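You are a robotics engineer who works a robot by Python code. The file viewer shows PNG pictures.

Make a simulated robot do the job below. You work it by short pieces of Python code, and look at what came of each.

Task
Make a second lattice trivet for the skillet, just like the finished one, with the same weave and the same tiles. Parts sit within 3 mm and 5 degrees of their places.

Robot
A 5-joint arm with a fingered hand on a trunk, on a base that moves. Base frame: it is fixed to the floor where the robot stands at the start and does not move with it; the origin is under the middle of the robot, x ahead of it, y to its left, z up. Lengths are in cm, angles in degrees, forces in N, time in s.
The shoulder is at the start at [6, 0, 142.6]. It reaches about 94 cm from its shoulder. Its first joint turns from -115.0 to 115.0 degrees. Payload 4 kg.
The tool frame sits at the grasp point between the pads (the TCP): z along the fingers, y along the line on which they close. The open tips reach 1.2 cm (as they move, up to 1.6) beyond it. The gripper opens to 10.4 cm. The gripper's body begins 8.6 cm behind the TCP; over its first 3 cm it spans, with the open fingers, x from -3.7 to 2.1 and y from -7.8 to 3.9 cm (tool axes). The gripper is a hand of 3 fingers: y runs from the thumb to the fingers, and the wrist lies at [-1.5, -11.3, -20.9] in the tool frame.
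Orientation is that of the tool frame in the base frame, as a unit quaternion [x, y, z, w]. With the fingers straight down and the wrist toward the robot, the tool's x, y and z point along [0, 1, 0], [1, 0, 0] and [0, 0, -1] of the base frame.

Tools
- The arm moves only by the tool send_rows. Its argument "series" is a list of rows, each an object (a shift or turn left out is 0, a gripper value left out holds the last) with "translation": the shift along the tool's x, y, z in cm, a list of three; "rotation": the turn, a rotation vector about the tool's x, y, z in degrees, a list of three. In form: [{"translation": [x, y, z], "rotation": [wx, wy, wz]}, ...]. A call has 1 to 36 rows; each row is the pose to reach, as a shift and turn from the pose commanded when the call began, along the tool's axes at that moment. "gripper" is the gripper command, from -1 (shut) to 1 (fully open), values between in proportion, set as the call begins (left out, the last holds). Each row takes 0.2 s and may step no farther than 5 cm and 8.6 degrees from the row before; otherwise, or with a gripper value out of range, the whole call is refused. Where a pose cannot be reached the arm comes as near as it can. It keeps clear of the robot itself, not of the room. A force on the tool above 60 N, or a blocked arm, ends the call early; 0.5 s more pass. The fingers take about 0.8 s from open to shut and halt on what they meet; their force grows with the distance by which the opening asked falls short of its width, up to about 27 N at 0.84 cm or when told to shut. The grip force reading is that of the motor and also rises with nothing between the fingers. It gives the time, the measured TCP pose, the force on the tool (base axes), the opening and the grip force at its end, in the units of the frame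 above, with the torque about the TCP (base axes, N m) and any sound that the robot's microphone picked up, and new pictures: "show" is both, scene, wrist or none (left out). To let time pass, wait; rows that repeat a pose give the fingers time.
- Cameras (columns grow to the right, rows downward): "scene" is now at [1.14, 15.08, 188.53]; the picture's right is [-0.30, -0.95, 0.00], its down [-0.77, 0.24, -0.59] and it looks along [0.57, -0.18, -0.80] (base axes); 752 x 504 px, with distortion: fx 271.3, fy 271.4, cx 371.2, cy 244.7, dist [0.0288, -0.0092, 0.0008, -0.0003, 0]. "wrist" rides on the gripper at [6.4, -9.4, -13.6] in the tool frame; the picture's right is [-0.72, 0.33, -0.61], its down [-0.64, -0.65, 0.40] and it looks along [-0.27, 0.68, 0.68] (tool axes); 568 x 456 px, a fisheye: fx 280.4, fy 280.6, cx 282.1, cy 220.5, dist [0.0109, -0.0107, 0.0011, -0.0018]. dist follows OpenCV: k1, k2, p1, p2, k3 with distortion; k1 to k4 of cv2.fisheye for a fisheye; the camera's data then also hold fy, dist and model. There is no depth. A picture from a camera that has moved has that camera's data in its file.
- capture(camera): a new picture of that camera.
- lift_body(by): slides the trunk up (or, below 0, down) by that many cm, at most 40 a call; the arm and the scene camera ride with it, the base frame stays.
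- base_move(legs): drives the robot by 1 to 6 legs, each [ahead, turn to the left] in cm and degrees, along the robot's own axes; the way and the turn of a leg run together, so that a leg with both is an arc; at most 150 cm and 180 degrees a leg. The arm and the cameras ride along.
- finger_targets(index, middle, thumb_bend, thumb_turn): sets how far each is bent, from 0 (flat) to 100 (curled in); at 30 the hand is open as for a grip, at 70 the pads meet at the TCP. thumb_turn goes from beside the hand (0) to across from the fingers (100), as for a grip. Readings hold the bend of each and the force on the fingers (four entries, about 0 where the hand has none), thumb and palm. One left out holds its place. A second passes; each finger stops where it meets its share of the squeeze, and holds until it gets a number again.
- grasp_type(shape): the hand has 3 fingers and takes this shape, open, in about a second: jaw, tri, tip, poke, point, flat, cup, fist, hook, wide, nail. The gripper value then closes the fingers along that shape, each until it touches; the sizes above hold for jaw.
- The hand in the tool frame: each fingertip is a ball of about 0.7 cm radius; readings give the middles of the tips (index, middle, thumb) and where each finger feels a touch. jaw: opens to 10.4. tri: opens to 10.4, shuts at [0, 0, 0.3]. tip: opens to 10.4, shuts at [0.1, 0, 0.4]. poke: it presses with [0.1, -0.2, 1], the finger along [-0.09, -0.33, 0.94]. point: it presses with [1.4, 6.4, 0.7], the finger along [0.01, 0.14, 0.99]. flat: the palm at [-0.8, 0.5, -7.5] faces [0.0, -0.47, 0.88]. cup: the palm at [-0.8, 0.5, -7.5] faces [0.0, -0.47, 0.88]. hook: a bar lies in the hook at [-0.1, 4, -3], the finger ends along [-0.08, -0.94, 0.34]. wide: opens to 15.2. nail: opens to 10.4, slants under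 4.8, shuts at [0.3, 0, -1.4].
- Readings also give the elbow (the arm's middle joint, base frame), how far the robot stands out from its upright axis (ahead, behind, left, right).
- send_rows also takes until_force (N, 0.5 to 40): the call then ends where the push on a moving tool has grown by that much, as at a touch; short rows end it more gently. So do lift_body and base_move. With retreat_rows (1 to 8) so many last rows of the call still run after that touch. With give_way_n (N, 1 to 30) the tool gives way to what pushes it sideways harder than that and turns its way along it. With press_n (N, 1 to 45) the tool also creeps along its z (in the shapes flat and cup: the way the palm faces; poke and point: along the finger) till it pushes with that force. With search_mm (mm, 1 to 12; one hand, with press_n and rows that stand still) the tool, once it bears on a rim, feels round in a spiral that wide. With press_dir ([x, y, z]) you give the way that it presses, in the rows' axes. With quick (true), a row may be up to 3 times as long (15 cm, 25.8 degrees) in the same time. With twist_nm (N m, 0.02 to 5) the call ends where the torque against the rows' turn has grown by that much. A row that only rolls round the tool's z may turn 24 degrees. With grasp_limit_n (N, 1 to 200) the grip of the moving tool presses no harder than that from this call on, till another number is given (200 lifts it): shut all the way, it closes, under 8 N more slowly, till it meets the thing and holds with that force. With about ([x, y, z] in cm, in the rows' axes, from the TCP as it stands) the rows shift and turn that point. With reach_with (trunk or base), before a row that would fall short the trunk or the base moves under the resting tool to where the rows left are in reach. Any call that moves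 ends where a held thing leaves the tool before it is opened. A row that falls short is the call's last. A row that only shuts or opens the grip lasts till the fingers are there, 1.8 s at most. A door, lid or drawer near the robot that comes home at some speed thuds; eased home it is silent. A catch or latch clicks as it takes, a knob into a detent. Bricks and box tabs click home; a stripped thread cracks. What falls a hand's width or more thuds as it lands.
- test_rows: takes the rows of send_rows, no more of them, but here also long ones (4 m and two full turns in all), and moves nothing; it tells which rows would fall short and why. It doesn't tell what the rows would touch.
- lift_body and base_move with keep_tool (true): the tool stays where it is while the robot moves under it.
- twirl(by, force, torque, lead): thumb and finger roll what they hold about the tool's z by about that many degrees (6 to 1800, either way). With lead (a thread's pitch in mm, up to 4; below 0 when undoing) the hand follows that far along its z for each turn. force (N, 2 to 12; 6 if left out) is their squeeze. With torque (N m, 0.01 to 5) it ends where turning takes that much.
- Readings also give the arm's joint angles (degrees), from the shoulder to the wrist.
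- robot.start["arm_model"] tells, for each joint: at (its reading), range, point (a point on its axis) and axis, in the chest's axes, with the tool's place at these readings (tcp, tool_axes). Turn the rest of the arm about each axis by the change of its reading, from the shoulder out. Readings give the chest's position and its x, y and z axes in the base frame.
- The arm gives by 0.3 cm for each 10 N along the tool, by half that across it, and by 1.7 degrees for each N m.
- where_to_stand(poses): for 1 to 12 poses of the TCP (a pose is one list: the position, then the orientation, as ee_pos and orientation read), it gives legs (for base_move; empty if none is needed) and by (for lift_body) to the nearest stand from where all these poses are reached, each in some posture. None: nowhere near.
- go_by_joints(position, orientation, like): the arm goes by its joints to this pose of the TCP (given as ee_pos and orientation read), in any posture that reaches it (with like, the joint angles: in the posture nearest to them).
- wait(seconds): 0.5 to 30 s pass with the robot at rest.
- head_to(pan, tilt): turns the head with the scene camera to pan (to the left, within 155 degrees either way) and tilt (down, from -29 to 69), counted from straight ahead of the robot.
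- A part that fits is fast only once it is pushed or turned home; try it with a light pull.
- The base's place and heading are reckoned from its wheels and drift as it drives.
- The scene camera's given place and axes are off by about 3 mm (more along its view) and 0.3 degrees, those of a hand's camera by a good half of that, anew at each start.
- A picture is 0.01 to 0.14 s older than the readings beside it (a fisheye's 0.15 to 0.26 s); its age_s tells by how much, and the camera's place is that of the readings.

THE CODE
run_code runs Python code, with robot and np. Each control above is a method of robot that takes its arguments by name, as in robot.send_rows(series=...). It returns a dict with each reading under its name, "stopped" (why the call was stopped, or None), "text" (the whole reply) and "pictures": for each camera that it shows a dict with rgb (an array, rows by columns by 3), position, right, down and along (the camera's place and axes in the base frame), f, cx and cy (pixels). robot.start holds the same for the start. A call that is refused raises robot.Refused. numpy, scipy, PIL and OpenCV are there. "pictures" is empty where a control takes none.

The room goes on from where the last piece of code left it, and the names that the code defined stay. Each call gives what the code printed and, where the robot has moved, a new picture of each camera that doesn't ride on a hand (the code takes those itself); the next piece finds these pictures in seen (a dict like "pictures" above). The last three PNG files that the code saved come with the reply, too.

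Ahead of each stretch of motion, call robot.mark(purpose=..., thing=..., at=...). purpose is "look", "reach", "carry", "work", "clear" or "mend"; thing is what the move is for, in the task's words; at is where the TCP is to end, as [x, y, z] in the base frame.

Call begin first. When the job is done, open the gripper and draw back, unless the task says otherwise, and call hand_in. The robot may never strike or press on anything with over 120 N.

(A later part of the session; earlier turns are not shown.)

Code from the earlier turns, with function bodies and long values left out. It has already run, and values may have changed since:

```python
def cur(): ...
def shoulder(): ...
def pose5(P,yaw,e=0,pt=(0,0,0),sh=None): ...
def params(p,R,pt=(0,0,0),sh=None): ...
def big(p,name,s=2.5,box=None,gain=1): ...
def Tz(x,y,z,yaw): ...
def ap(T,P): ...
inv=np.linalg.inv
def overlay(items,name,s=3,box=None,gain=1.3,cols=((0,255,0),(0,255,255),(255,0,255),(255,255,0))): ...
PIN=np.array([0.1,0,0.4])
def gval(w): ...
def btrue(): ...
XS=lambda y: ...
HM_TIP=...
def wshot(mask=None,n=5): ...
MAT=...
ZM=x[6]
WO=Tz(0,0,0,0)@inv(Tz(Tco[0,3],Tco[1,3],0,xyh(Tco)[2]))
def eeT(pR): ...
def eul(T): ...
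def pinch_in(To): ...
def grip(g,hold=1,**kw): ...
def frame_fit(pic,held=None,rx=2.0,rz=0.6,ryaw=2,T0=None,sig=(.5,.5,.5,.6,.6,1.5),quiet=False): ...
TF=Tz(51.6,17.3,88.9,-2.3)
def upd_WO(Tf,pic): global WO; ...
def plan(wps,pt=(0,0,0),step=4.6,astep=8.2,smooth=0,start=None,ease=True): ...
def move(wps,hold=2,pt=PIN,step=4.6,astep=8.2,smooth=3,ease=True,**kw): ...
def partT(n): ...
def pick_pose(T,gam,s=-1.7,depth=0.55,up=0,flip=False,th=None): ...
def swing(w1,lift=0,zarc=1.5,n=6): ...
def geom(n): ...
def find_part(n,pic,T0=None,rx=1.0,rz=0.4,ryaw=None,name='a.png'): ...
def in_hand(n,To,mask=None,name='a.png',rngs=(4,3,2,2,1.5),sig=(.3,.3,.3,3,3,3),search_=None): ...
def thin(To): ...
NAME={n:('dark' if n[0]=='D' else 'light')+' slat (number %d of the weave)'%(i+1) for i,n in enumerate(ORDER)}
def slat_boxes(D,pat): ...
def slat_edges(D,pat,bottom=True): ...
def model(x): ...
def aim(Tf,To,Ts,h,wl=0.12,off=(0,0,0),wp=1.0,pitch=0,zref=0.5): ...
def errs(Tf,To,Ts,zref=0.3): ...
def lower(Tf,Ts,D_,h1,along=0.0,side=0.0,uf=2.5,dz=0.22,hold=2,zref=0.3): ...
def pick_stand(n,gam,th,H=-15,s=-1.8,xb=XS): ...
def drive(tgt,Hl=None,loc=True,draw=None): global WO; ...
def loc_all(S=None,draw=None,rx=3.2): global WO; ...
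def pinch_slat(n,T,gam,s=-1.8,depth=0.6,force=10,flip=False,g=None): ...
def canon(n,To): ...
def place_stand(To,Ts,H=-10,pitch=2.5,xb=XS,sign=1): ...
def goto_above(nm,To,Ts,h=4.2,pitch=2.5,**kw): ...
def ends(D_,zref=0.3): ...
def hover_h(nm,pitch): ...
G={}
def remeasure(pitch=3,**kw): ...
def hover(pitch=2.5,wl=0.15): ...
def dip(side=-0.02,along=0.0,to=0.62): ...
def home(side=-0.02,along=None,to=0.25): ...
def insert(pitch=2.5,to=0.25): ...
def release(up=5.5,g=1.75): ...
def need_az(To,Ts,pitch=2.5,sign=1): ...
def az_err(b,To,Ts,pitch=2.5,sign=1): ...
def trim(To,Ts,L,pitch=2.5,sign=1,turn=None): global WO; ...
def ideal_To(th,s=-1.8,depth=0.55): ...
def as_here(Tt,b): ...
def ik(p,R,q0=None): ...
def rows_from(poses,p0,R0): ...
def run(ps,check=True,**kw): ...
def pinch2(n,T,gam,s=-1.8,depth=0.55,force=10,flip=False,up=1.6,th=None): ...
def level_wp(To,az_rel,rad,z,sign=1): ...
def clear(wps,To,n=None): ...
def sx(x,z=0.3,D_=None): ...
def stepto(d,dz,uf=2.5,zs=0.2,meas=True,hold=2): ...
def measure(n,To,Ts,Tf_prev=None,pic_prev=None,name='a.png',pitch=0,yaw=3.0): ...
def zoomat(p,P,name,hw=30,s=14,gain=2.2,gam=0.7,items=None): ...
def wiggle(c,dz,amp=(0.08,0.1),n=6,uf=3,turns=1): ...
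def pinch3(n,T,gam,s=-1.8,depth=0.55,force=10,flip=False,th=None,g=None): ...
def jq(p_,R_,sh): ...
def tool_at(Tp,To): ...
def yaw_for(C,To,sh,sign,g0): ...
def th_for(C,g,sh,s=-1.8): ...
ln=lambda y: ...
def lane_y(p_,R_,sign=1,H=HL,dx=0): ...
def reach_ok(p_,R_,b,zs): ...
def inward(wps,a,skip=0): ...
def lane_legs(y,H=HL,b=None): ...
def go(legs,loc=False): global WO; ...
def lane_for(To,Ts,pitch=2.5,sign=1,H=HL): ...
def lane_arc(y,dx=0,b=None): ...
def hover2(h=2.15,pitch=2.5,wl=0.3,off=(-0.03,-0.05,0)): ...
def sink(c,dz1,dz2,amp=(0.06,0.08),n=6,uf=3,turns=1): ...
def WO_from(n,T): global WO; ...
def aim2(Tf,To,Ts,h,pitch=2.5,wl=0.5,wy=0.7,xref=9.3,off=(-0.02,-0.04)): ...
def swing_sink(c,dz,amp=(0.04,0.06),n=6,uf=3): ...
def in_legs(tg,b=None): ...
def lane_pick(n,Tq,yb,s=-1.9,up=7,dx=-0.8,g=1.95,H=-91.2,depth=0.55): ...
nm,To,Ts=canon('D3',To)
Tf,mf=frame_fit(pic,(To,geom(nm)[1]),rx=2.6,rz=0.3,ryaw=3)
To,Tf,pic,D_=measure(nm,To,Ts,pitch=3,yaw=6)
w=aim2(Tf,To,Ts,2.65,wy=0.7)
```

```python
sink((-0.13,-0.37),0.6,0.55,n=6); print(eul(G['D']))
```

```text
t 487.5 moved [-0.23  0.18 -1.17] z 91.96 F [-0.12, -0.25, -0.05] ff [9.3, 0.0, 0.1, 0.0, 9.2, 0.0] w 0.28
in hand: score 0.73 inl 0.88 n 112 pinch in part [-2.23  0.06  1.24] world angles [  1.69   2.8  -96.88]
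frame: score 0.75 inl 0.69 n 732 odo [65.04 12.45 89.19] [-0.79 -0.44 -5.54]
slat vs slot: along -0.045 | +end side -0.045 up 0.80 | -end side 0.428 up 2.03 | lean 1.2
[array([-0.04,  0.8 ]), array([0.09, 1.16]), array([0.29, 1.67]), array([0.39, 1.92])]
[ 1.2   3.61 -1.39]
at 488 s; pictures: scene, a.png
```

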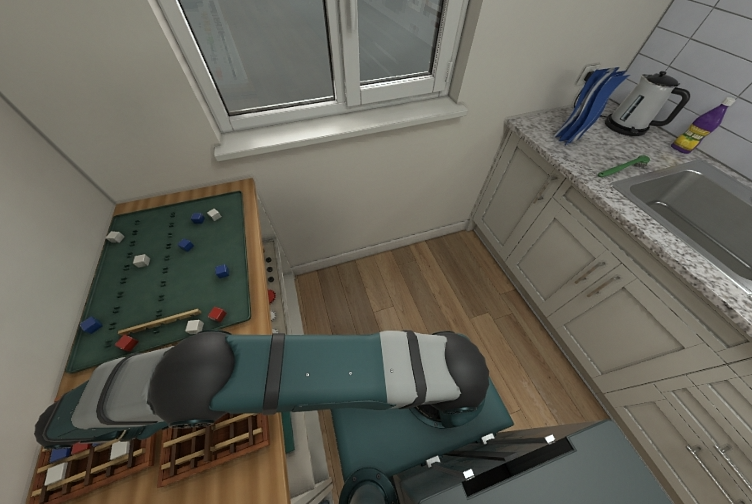

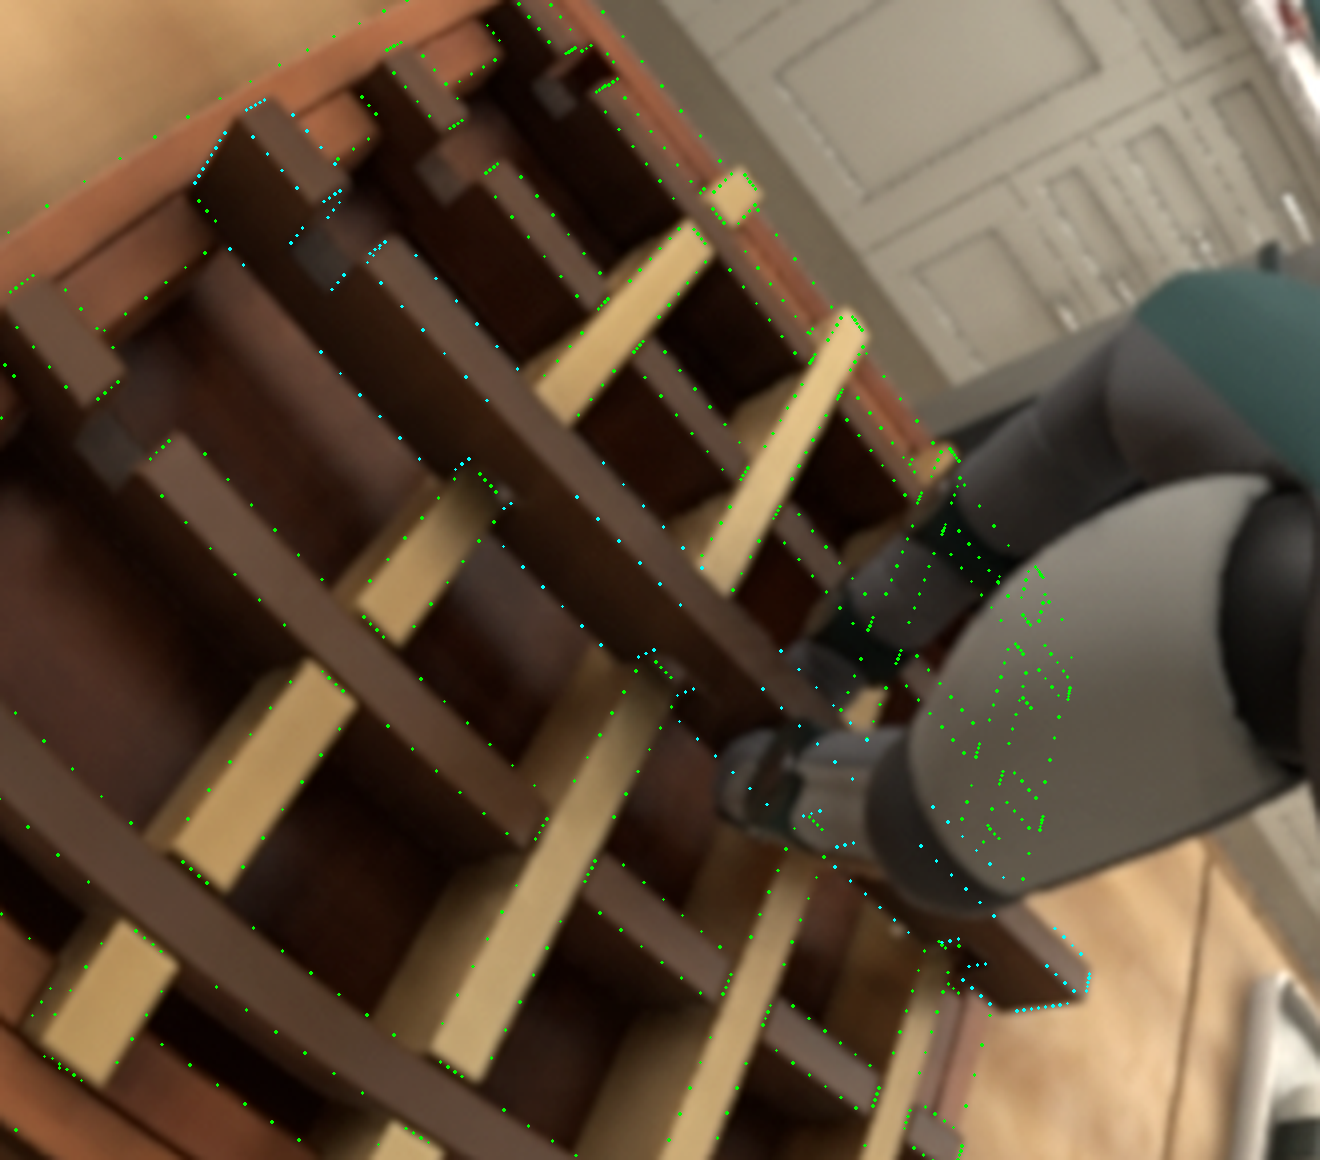

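```python
swing_sink((0.02,-0.3),0.8,n=7);
```

```text
t 489.9 moved [-0.3   0.06 -0.68] z 91.28 F [0.12, 0.31, 0.31] ff [9.4, 0.1, 0.0, 0.0, 9.4, 0.0] w 0.28
in hand: score 0.60 inl 0.80 n 95 pinch in part [-2.2   0.05  1.22] world angles [  1.29   2.22 -96.44]
frame: score 0.77 inl 0.71 n 728 odo [65.   12.53 89.23] [-0.31 -0.29 -5.63]
slat vs slot: along -0.048 | +end side -0.173 up 0.34 | -end side 0.089 up 1.17 | lean 0.9
[array([-0.17,  0.34]), array([-0.15,  0.41]), array([-0.1 ,  0.58]), array([-0.04,  0.76]), array([0.01, 0.93]), array([0.07, 1.1 ])]
at 490 s; pictures: scene, a.png
```

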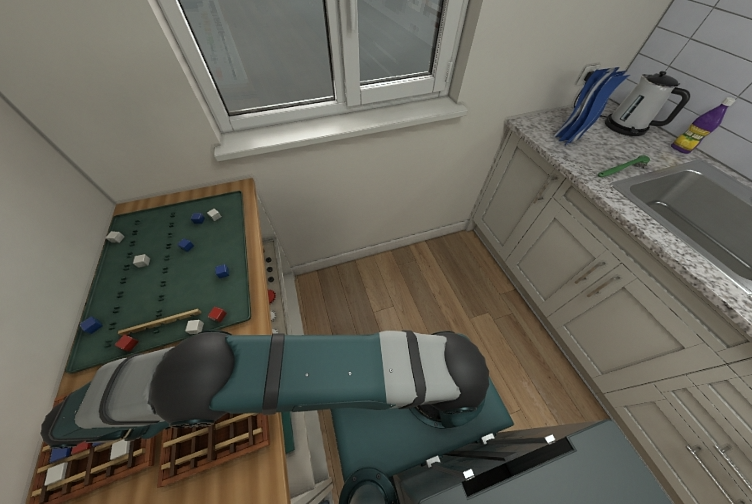

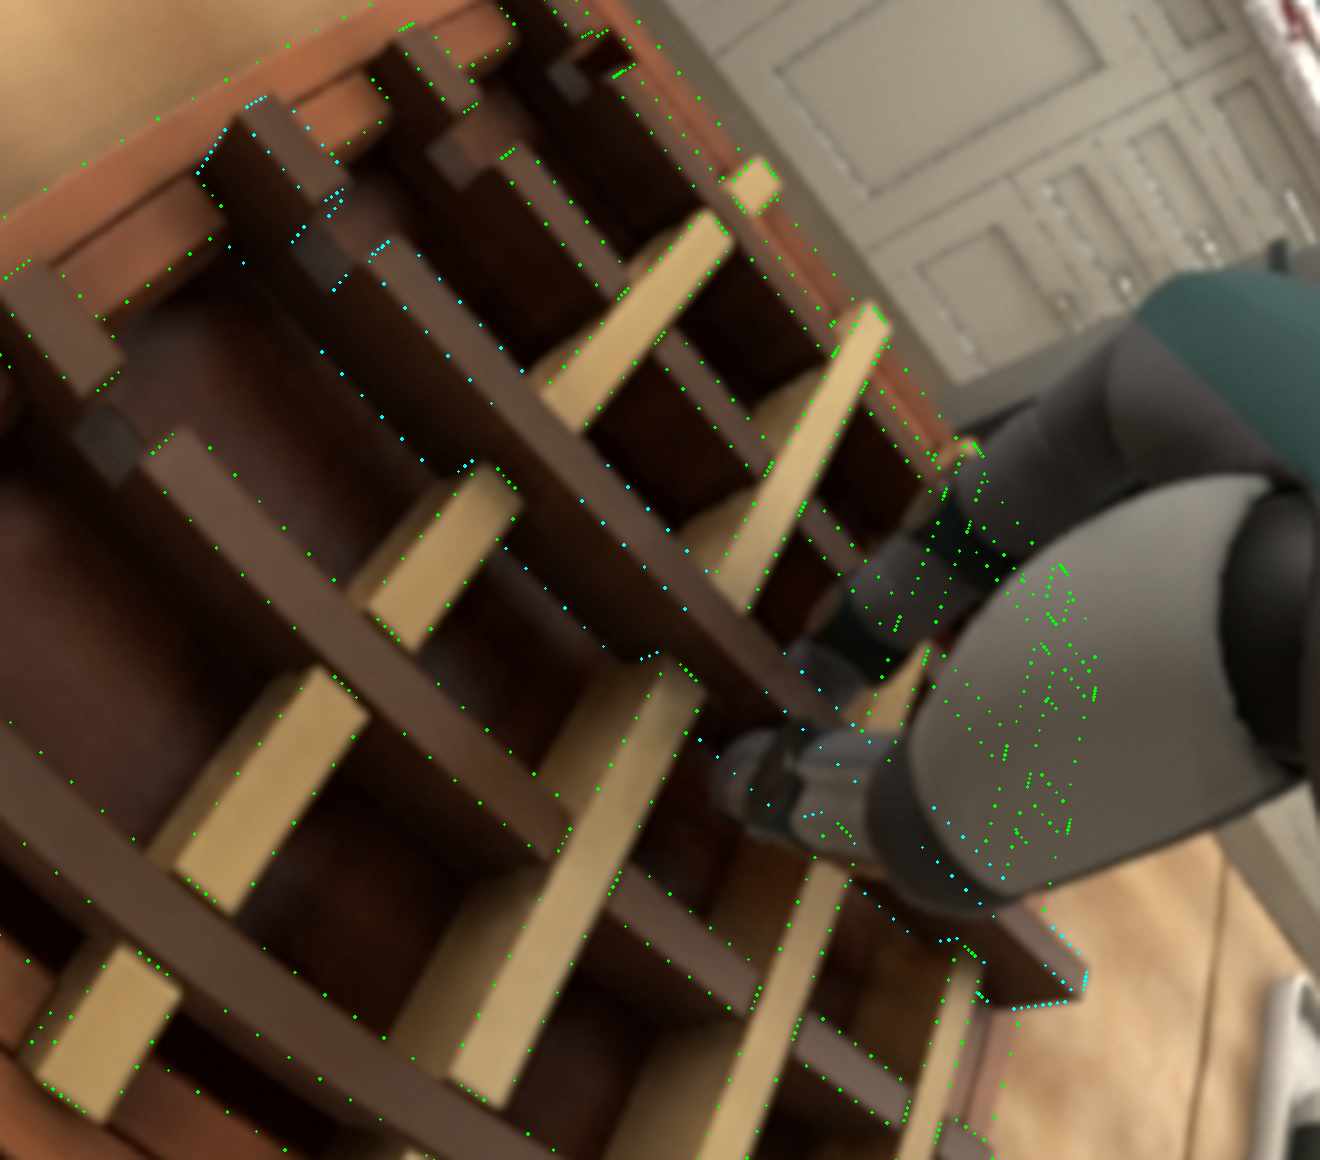

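```python
wiggle((0.02,-0.05),0.42,amp=(0.04,0.05),n=5);
```

```text
t 491.5 moved [-0.16 -0.15 -0.41] z 90.87 F [-1.4, 0.26, 1.35] ff [10.2, 0.1, 0.0, 0.0, 8.9, 0.0] w 0.28
in hand: score 0.49 inl 0.87 n 86 pinch in part [-2.17  0.03  1.17] world angles [  0.5    2.85 -95.64]
frame: score 0.76 inl 0.72 n 732 odo [64.9  12.43 89.15] [-0.3  -0.31 -5.64]
slat vs slot: along -0.029 | +end side -0.076 up -0.10 | -end side -0.071 up 0.97 | lean -0.1
[array([-0.08, -0.1 ]), array([-0.07,  0.22]), array([-0.07,  0.65]), array([-0.07,  0.87])]
at 492 s; pictures: scene, a.png
```

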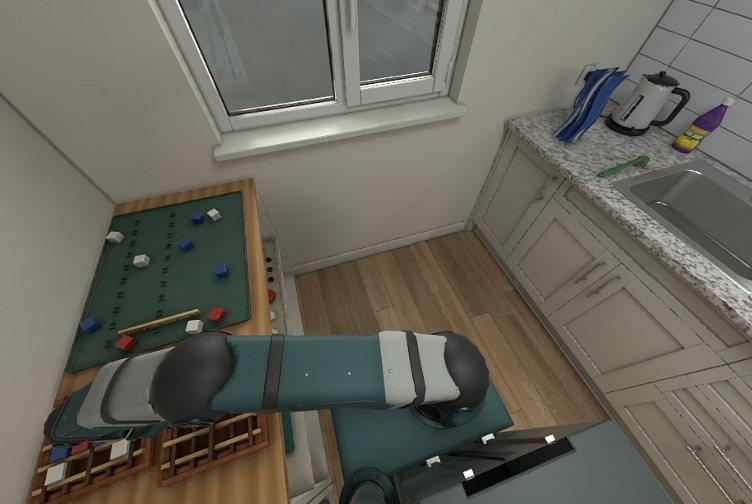

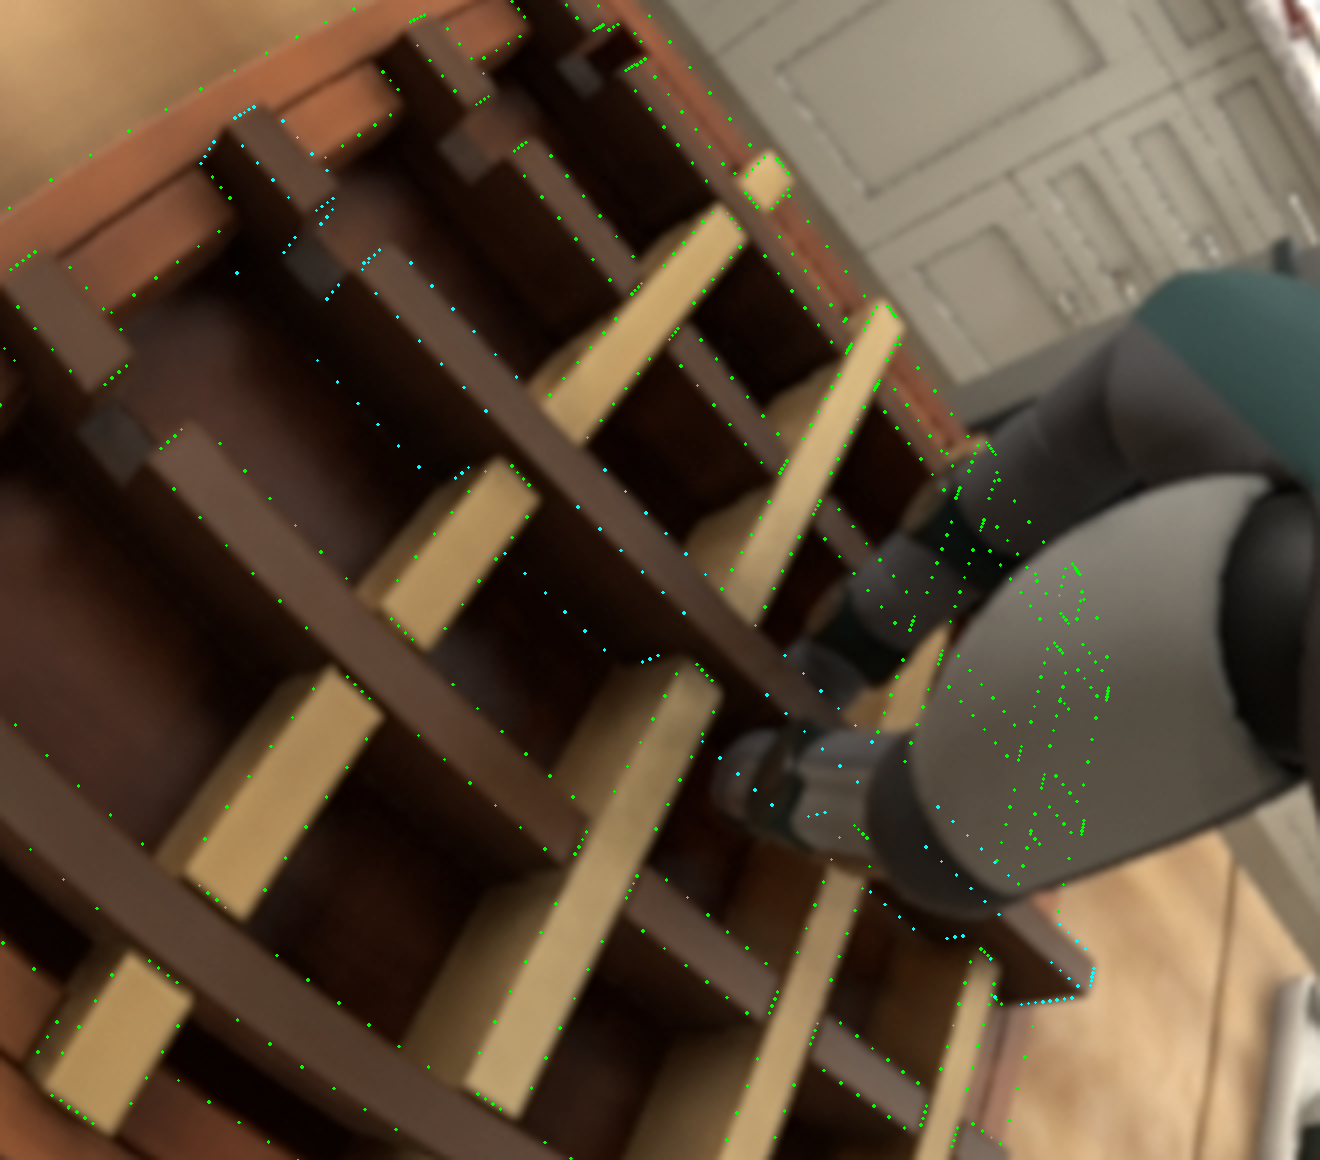

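```python
stepto([0.02,-0.11],0.2,uf=2.5,zs=0.1); e_=ends(G['D'])
if max(e_[1],e_[3])<0.8: release(g=1.5)
```

```text
t 492.9 moved [ 0.12  0.13 -0.23] z 90.64 F [-0.05, 0.29, -0.26] ff [9.5, 0.1, 0.0, 0.1, 9.3, 0.0] w 0.28
in hand: score 0.47 inl 0.82 n 85 pinch in part [-2.17 -0.    1.18] world angles [  0.79   0.79 -95.58]
frame: score 0.76 inl 0.71 n 705 odo [65.05 12.49 89.32] [-0.26 -0.3  -5.63]
slat vs slot: along -0.051 | +end side -0.094 up -0.10 | -end side -0.087 up 0.29 | lean 0.5
base true [  4.35  39.26 -92.97] frame z 89.32
t 494.2 None w 1.2 gf 0.1 ff [0.1, 0.1, 0.1, 0.1, 0.1, 0.0] tips [[0.11, 1.49, 0.52], [-0.93, -0.43, -4.85], [0.1, -1.51, 0.27]] F [0.02, 0.12, 0.09]
t 495.6 rows 4 at [65.01 14.78 96.34] err [-0.17  0.09  0.2 ] yaw 0.01 e 0.00 F [-0.2, 0.1, 0.6] ff [0.0, 0.0, 0.1, 0.1, 0.0, 0.1] w 1.2
frame: score 0.79 inl 0.77 n 882 odo [65.02 12.58 89.39] [-0.32 -0.21 -5.57]
base true [  4.41  39.21 -93.03] frame z 89.39
seated inl 0.83 slat vs slot: along -0.053 | +end side -0.035 up -0.10 | -end side -0.027 up -0.03 | lean 0.1
at 496 s; pictures: scene, a.png, c.png
```

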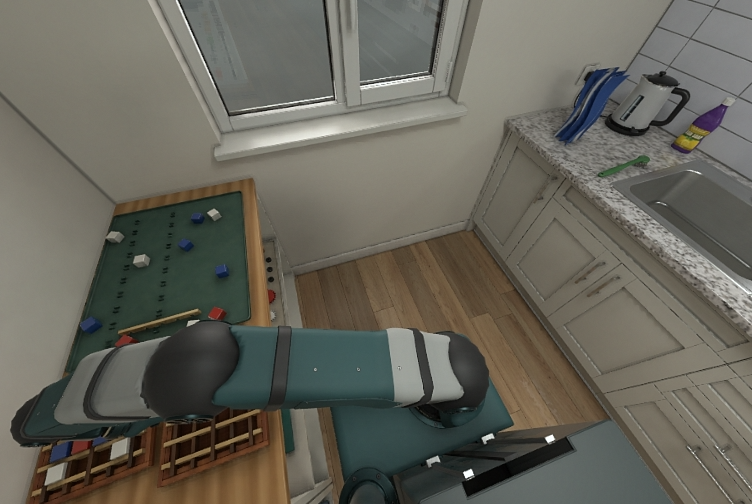

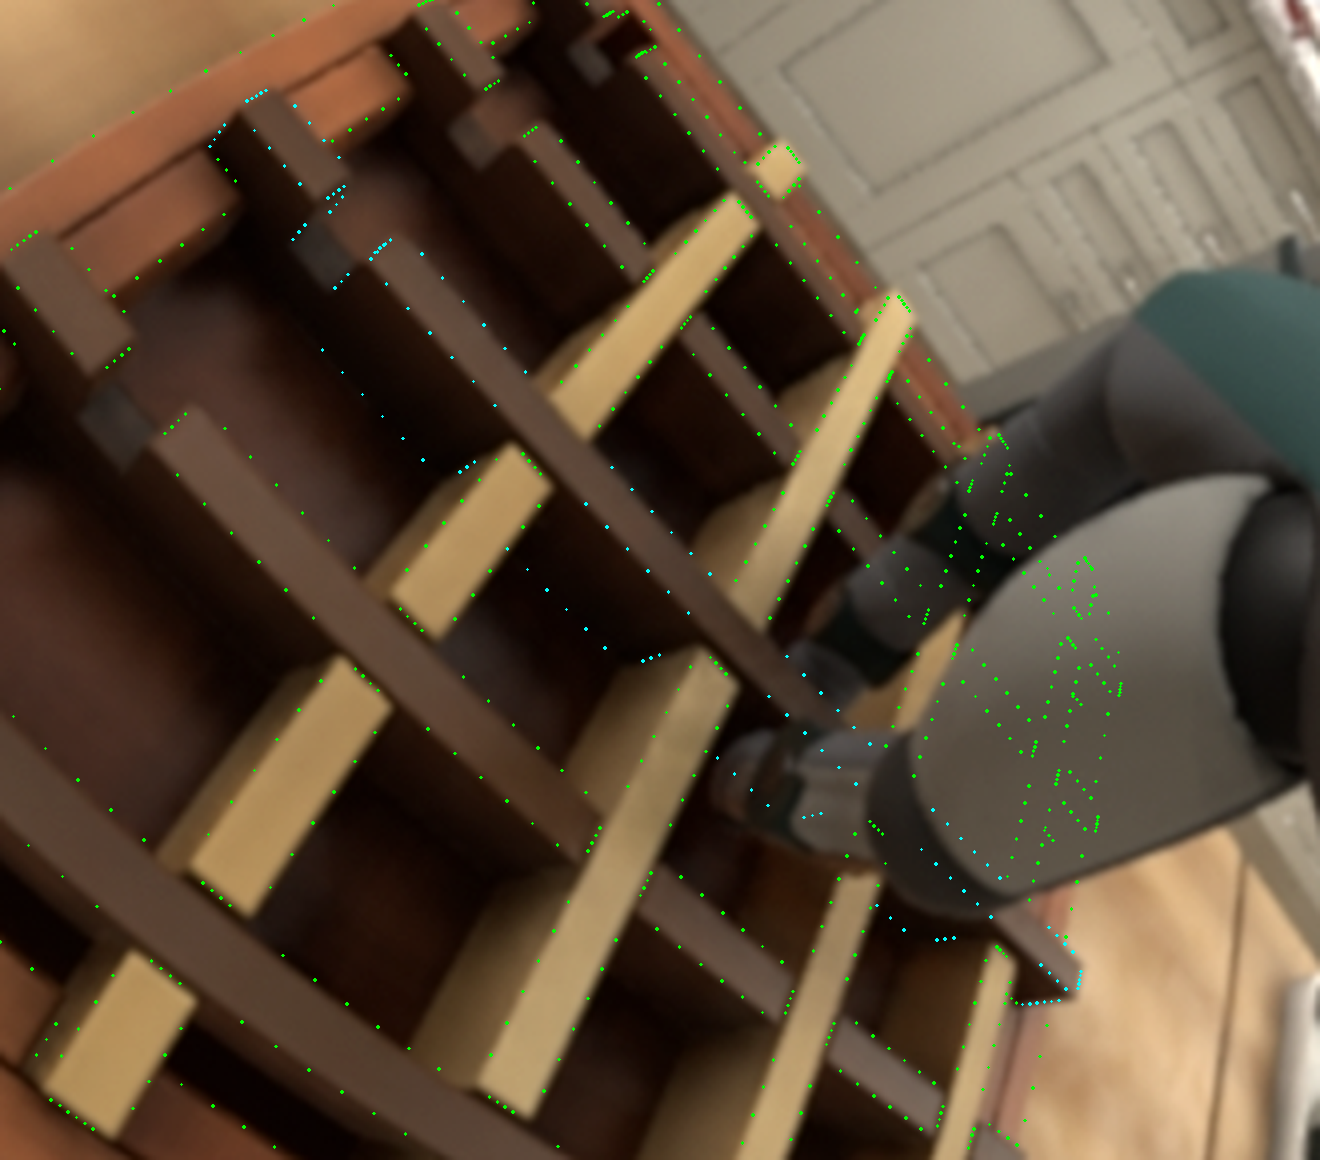

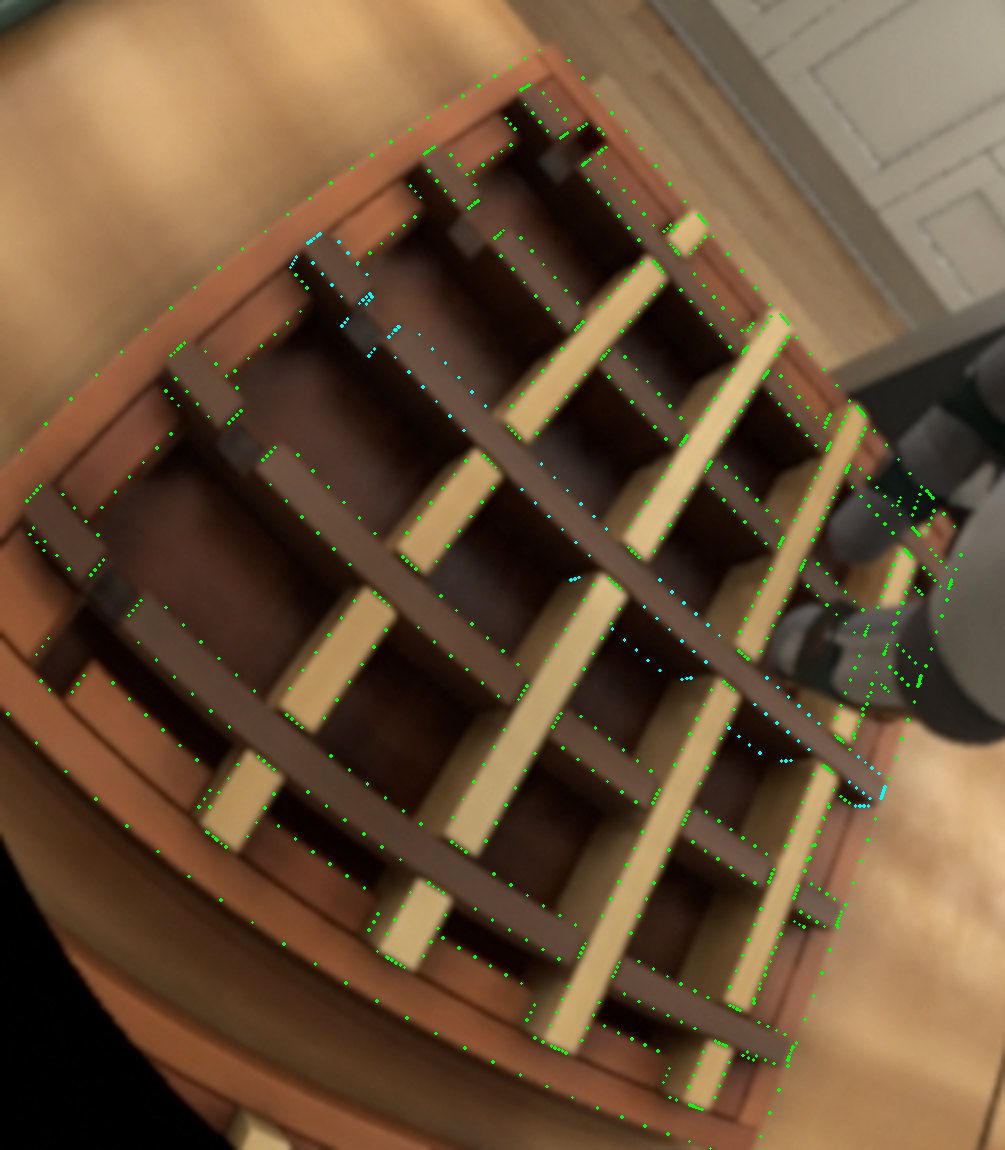

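```python
tg=pick_stand('L5',-90,39,H=-15,s=-1.9,xb=lambda y:XS(y)+0.8); print(in_legs(tg))
Tq=Tz(*MAT['L5'][:2],ZM,MAT['L5'][2]); Tt=as_here(Tz(0,0,7.5,0)@Tq@inv(ideal_To(39,s=-1.9)),tg); w=params(Tt[:3,3],Tt[:3,:3],PIN)[:3]
wps=inward(swing(w,zarc=2,n=8),8); ps=plan(wps,PIN,4.6,8.2,3); print([np.round(np.r_[ap(WO,p_),jq(p_,R_,shoulder())[0]]).astype(int).tolist() for p_,R_ in ps[::3]],len(ps))
```

```text
L5 stand (array([ 9.79, 54.53]), np.float64(-55.8541846717349), np.float64(62.162203359678635), np.float64(105.34968927737629))
[[np.float64(-21.911991077776836), np.float64(5.608293249315729)], [np.float64(9.043214844074376), np.float64(72.41808313444918)]]
[[51, 19, 97, 62], [47, 7, 98, 58], [40, -4, 98, 55], [30, -14, 99, 53], [19, -21, 99, 52], [7, -27, 99, 52], [-6, -31, 99, 54], [-19, -32, 98, 56], [-32, -31, 98, 58], [-44, -28, 98, 61], [-49, -27, 98, 62]] 31
at 496 s; pictures: none, as the robot has not moved
```

```python
robot.mark(purpose='reach',thing=NAME['L5'],at=list(ap(inv(WO),ap(Tq,[-1.9,0,8.9]))))
move(wps,hold=0,gripper=gval(1.95))
go(in_legs(tg),loc=True); w=pick_pose(partT('L5'),-90,s=-1.9,up=5); print(w[0]-params(*cur(),PIN)[0])
pic=wshot(HM_TIP); T=find_part('L5',pic,rx=1.5); big(pic,'b.png',2.2);
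```

```text
t 502.2 rows 31 at [-37.6  -26.34  96.97] err [-0.01 -0.06 -0.3 ] yaw -0.00 e -0.32 F [-0.1, -0.1, -1.0] ff [0.0, 0.1, 0.1, 0.0, 0.1, 0.1] w 1.51
legs [[-21.9, 5.6], [9.0, 72.4]] stopped None plan [  9.79  54.53 -15.  ] odo [ 10.19  54.23 -15.43]
loc score 0.34 inl 0.80 base true [ 10.2   54.13 -13.81]
theta 38.8 (free 38.8) lean 0.0 wrist dist 62.7 [ 73.74 -17.83  89.77]
[-1.55 -0.97 -2.1 ]
L5 score 0.68 inl 0.94 n 100 [ 75.69 -17.54  88.42] [ 0.07  0.05 -7.23] moved [-0.    0.53  0.06]
at 507 s; pictures: scene, a.png, b.png
```

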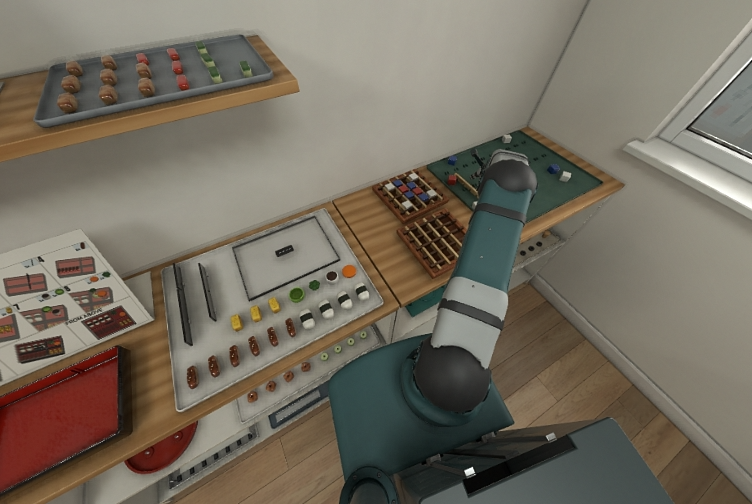

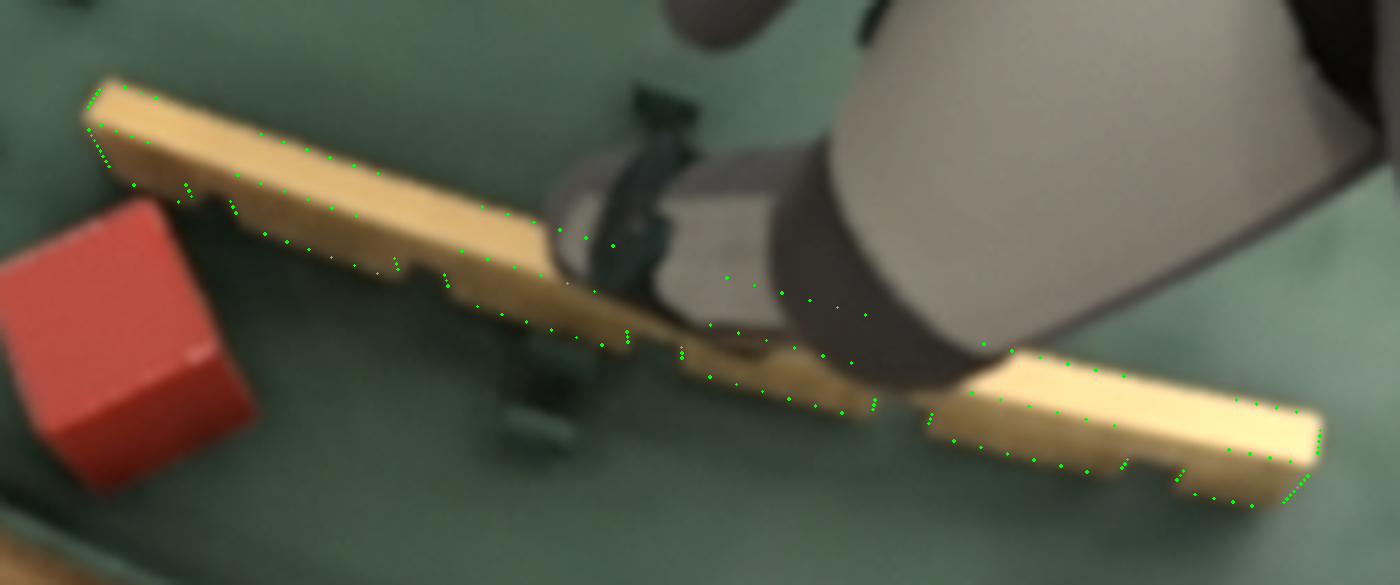

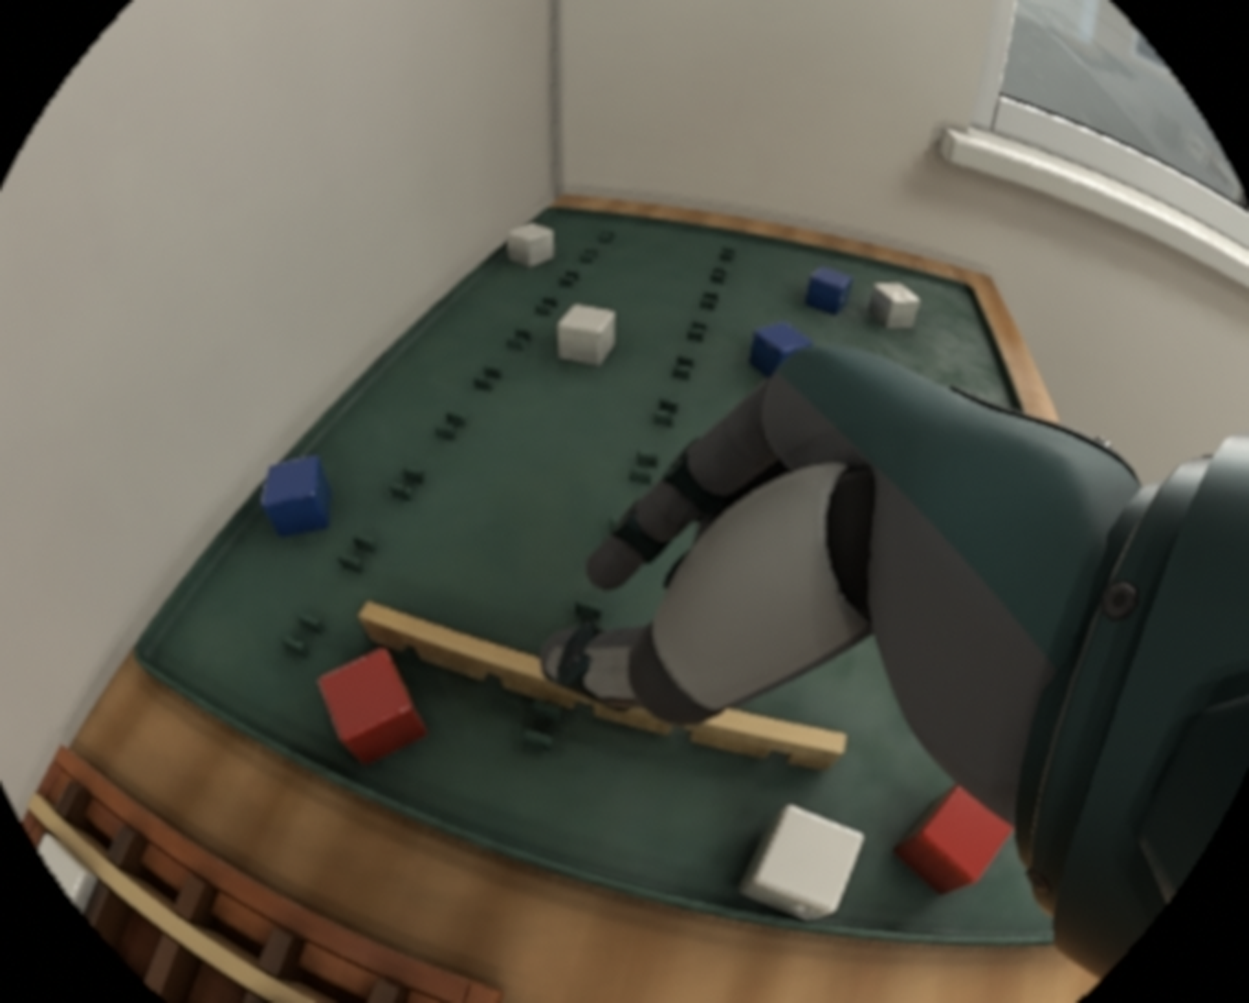

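```python
To=pinch2('L5',T,-90,s=-1.9,depth=0.5)
To,pic=in_hand('L5',To,search_=(0,0),sig=(.3,.3,.3,.5,.5,1)); c=pinch_in(To); assert abs(c[1])<0.3 and abs(c[2]-1.45)<0.2
grip(-1,grasp_limit_n=10); nm,To,Ts=canon('L5',To)
robot.mark(purpose='carry',thing=NAME['L5'],at=list(ap(inv(WO),[49.4,9.4,95])))
w=level_wp(To,30,56,97.5); wps=inward(swing(w,lift=5.5,zarc=0.8,n=5),3,skip=1); clear(wps,To)
```

```text
theta 39.3 (free 39.3) lean 0.0 wrist dist 62.8 [ 73.8  -17.3   89.88]
t 509.5 rows 8 at [ 73.93 -17.54  91.53] err [ 0.13 -0.24  0.06] yaw 0.26 e -0.16 F [-0.1, 0.12, -0.3] ff [0.0, 0.0, 0.0, 0.1, 0.0, 0.0] w 1.51
in hand: score 0.67 inl 0.91 n 97 pinch in part [-1.87  0.02  3.11] world angles [ 0.18  0.12 -7.2 ]
correction [-0.03 -0.05 -1.65]
t 510.9 moved [-0.02  0.18 -1.37] z 90.16 F [0.03, 0.49, -0.27] ff [0.0, 0.1, 0.0, 0.0, 0.0, 0.1] w 1.51
in hand: score 0.66 inl 0.92 n 88 pinch in part [-1.94  0.2   1.6 ] world angles [ 0.26  0.01 -6.99]
t 512.2 None w 0.11 gf 10.3 ff [10.3, 0.0, 0.0, 0.0, 9.3, 0.1] tips [[0.32, 0.67, 0.48], [-0.91, -0.46, -5.1], [0.01, -1.13, 0.33]] F [-0.13, -0.34, 0.24]
wrist dist 38.4 az 7.2
[[56, -11, 90, 61, -1, 106, 63], [78, -7, 94, 62, 2, 111, 61], [82, 2, 95, 65, 10, 111, 57], [85, 11, 95, 68, 18, 111, 55], [87, 22, 95, 69, 26, 112, 52], [88, 32, 96, 70, 34, 112, 49], [87, 42, 96, 69, 42, 112, 46], [86, 52, 96, 68, 49, 112, 44], [83, 62, 96, 66, 57, 112, 42], [79, 72, 96, 62, 64, 112, 40], [76, 78, 96, 60, 68, 112, 39], [66, 61, 96, 59, 70, 112, 38]] 23
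at 512 s; pictures: scene, b.png, a.png
```

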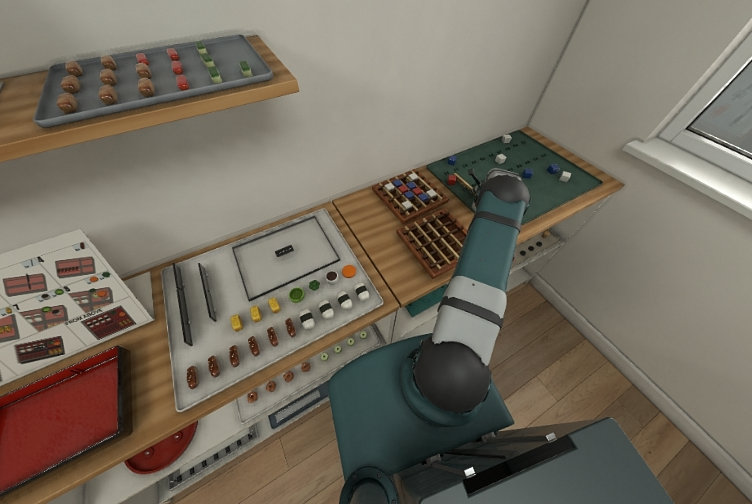

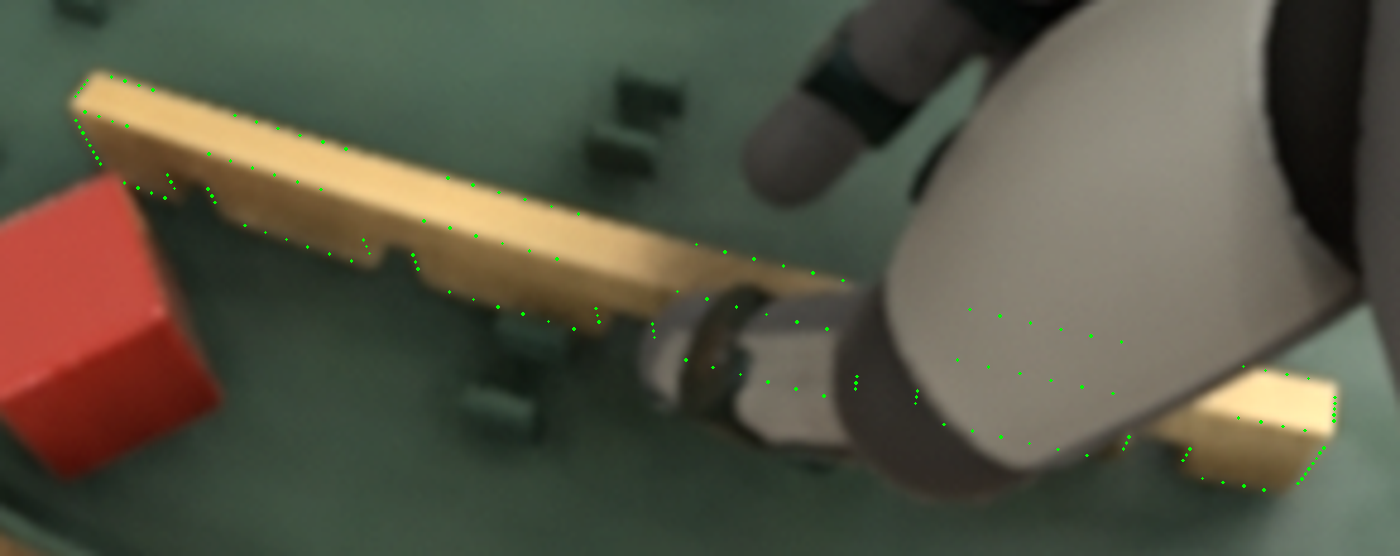

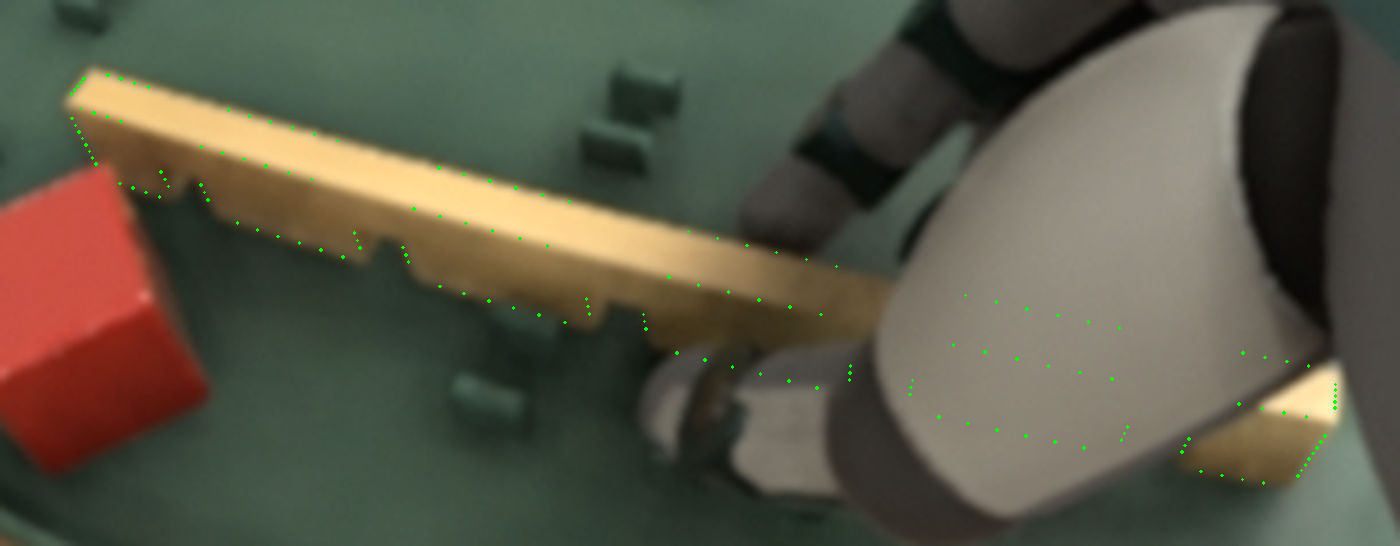

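```python
To,pic=in_hand(nm,To,search_=(0,6),name=None); print(thin(To),eul(inv(ideal_To(39.3))@To),'az err',az_err(btrue(),To,Ts,2.5))
Tf=inv(eeT(cur()))@inv(WO)@TF; w=aim2(Tf,To,Ts,5.0,wl=0.5,wy=1.0); wps=swing(w,lift=5.5,zarc=0.6,n=4); clear(wps,To)
move(wps,hold=3)
To,Tf,pic,D_=measure(nm,To,Ts,pitch=4,yaw=7); G.update(nm=nm,To=To,Tf=Tf,pic=pic,D=D_,Ts=Ts); print(eul(D_),eul(inv(ideal_To(39.3))@To),'az err',az_err(btrue(),To,Ts,2.5)); w=aim2(Tf,To,Ts,2.6,wl=0.5,wy=1.0)
```

```text
in hand: score 0.65 inl 0.94 n 86 pinch in part [-1.9  -0.15  1.6 ] world angles [-0.27 -0.22 -8.07]
38.84937348223638 [-0.26 -0.46 -0.97] az err 0.03157272439869985
aim: lean 0.01 pitch 2.49 yaw 0.01, wrist dist 38.4
[[56, -10, 90, 61, -1, 106, 63], [74, -8, 94, 59, 2, 111, 59], [69, -1, 94, 54, 9, 111, 50], [64, 5, 94, 50, 15, 111, 43], [62, 8, 94, 47, 18, 111, 39]] 10
t 515.1 rows 10 at [61.03  3.6  95.36] err [ 0.01 -0.07 -0.48] yaw -0.02 e 0.32 F [-0.35, -0.13, -0.16] ff [9.9, 0.0, 0.0, 0.0, 9.8, 0.1] w 0.02
in hand: score 0.81 inl 0.94 n 86 pinch in part [-2.08 -0.14  1.61] world angles [1.39 2.58 0.19]
frame: score 0.87 inl 0.88 n 592 odo [63.95 11.78 89.13] [-0.23  0.1  -7.06]
base true [ 10.25  54.03 -13.94] frame z 89.13
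slat vs slot: along 0.063 | +end side 1.187 up 4.09 | -end side -1.308 up 4.87 | lean 1.8
[1.81 2.28 7.35] [ 1.25 -0.38  6.6 ] az err 12.229180867488424
aim: lean 6.46 pitch 0.32 yaw 3.10, wrist dist 39.6
at 515 s; pictures: scene, a.png
```

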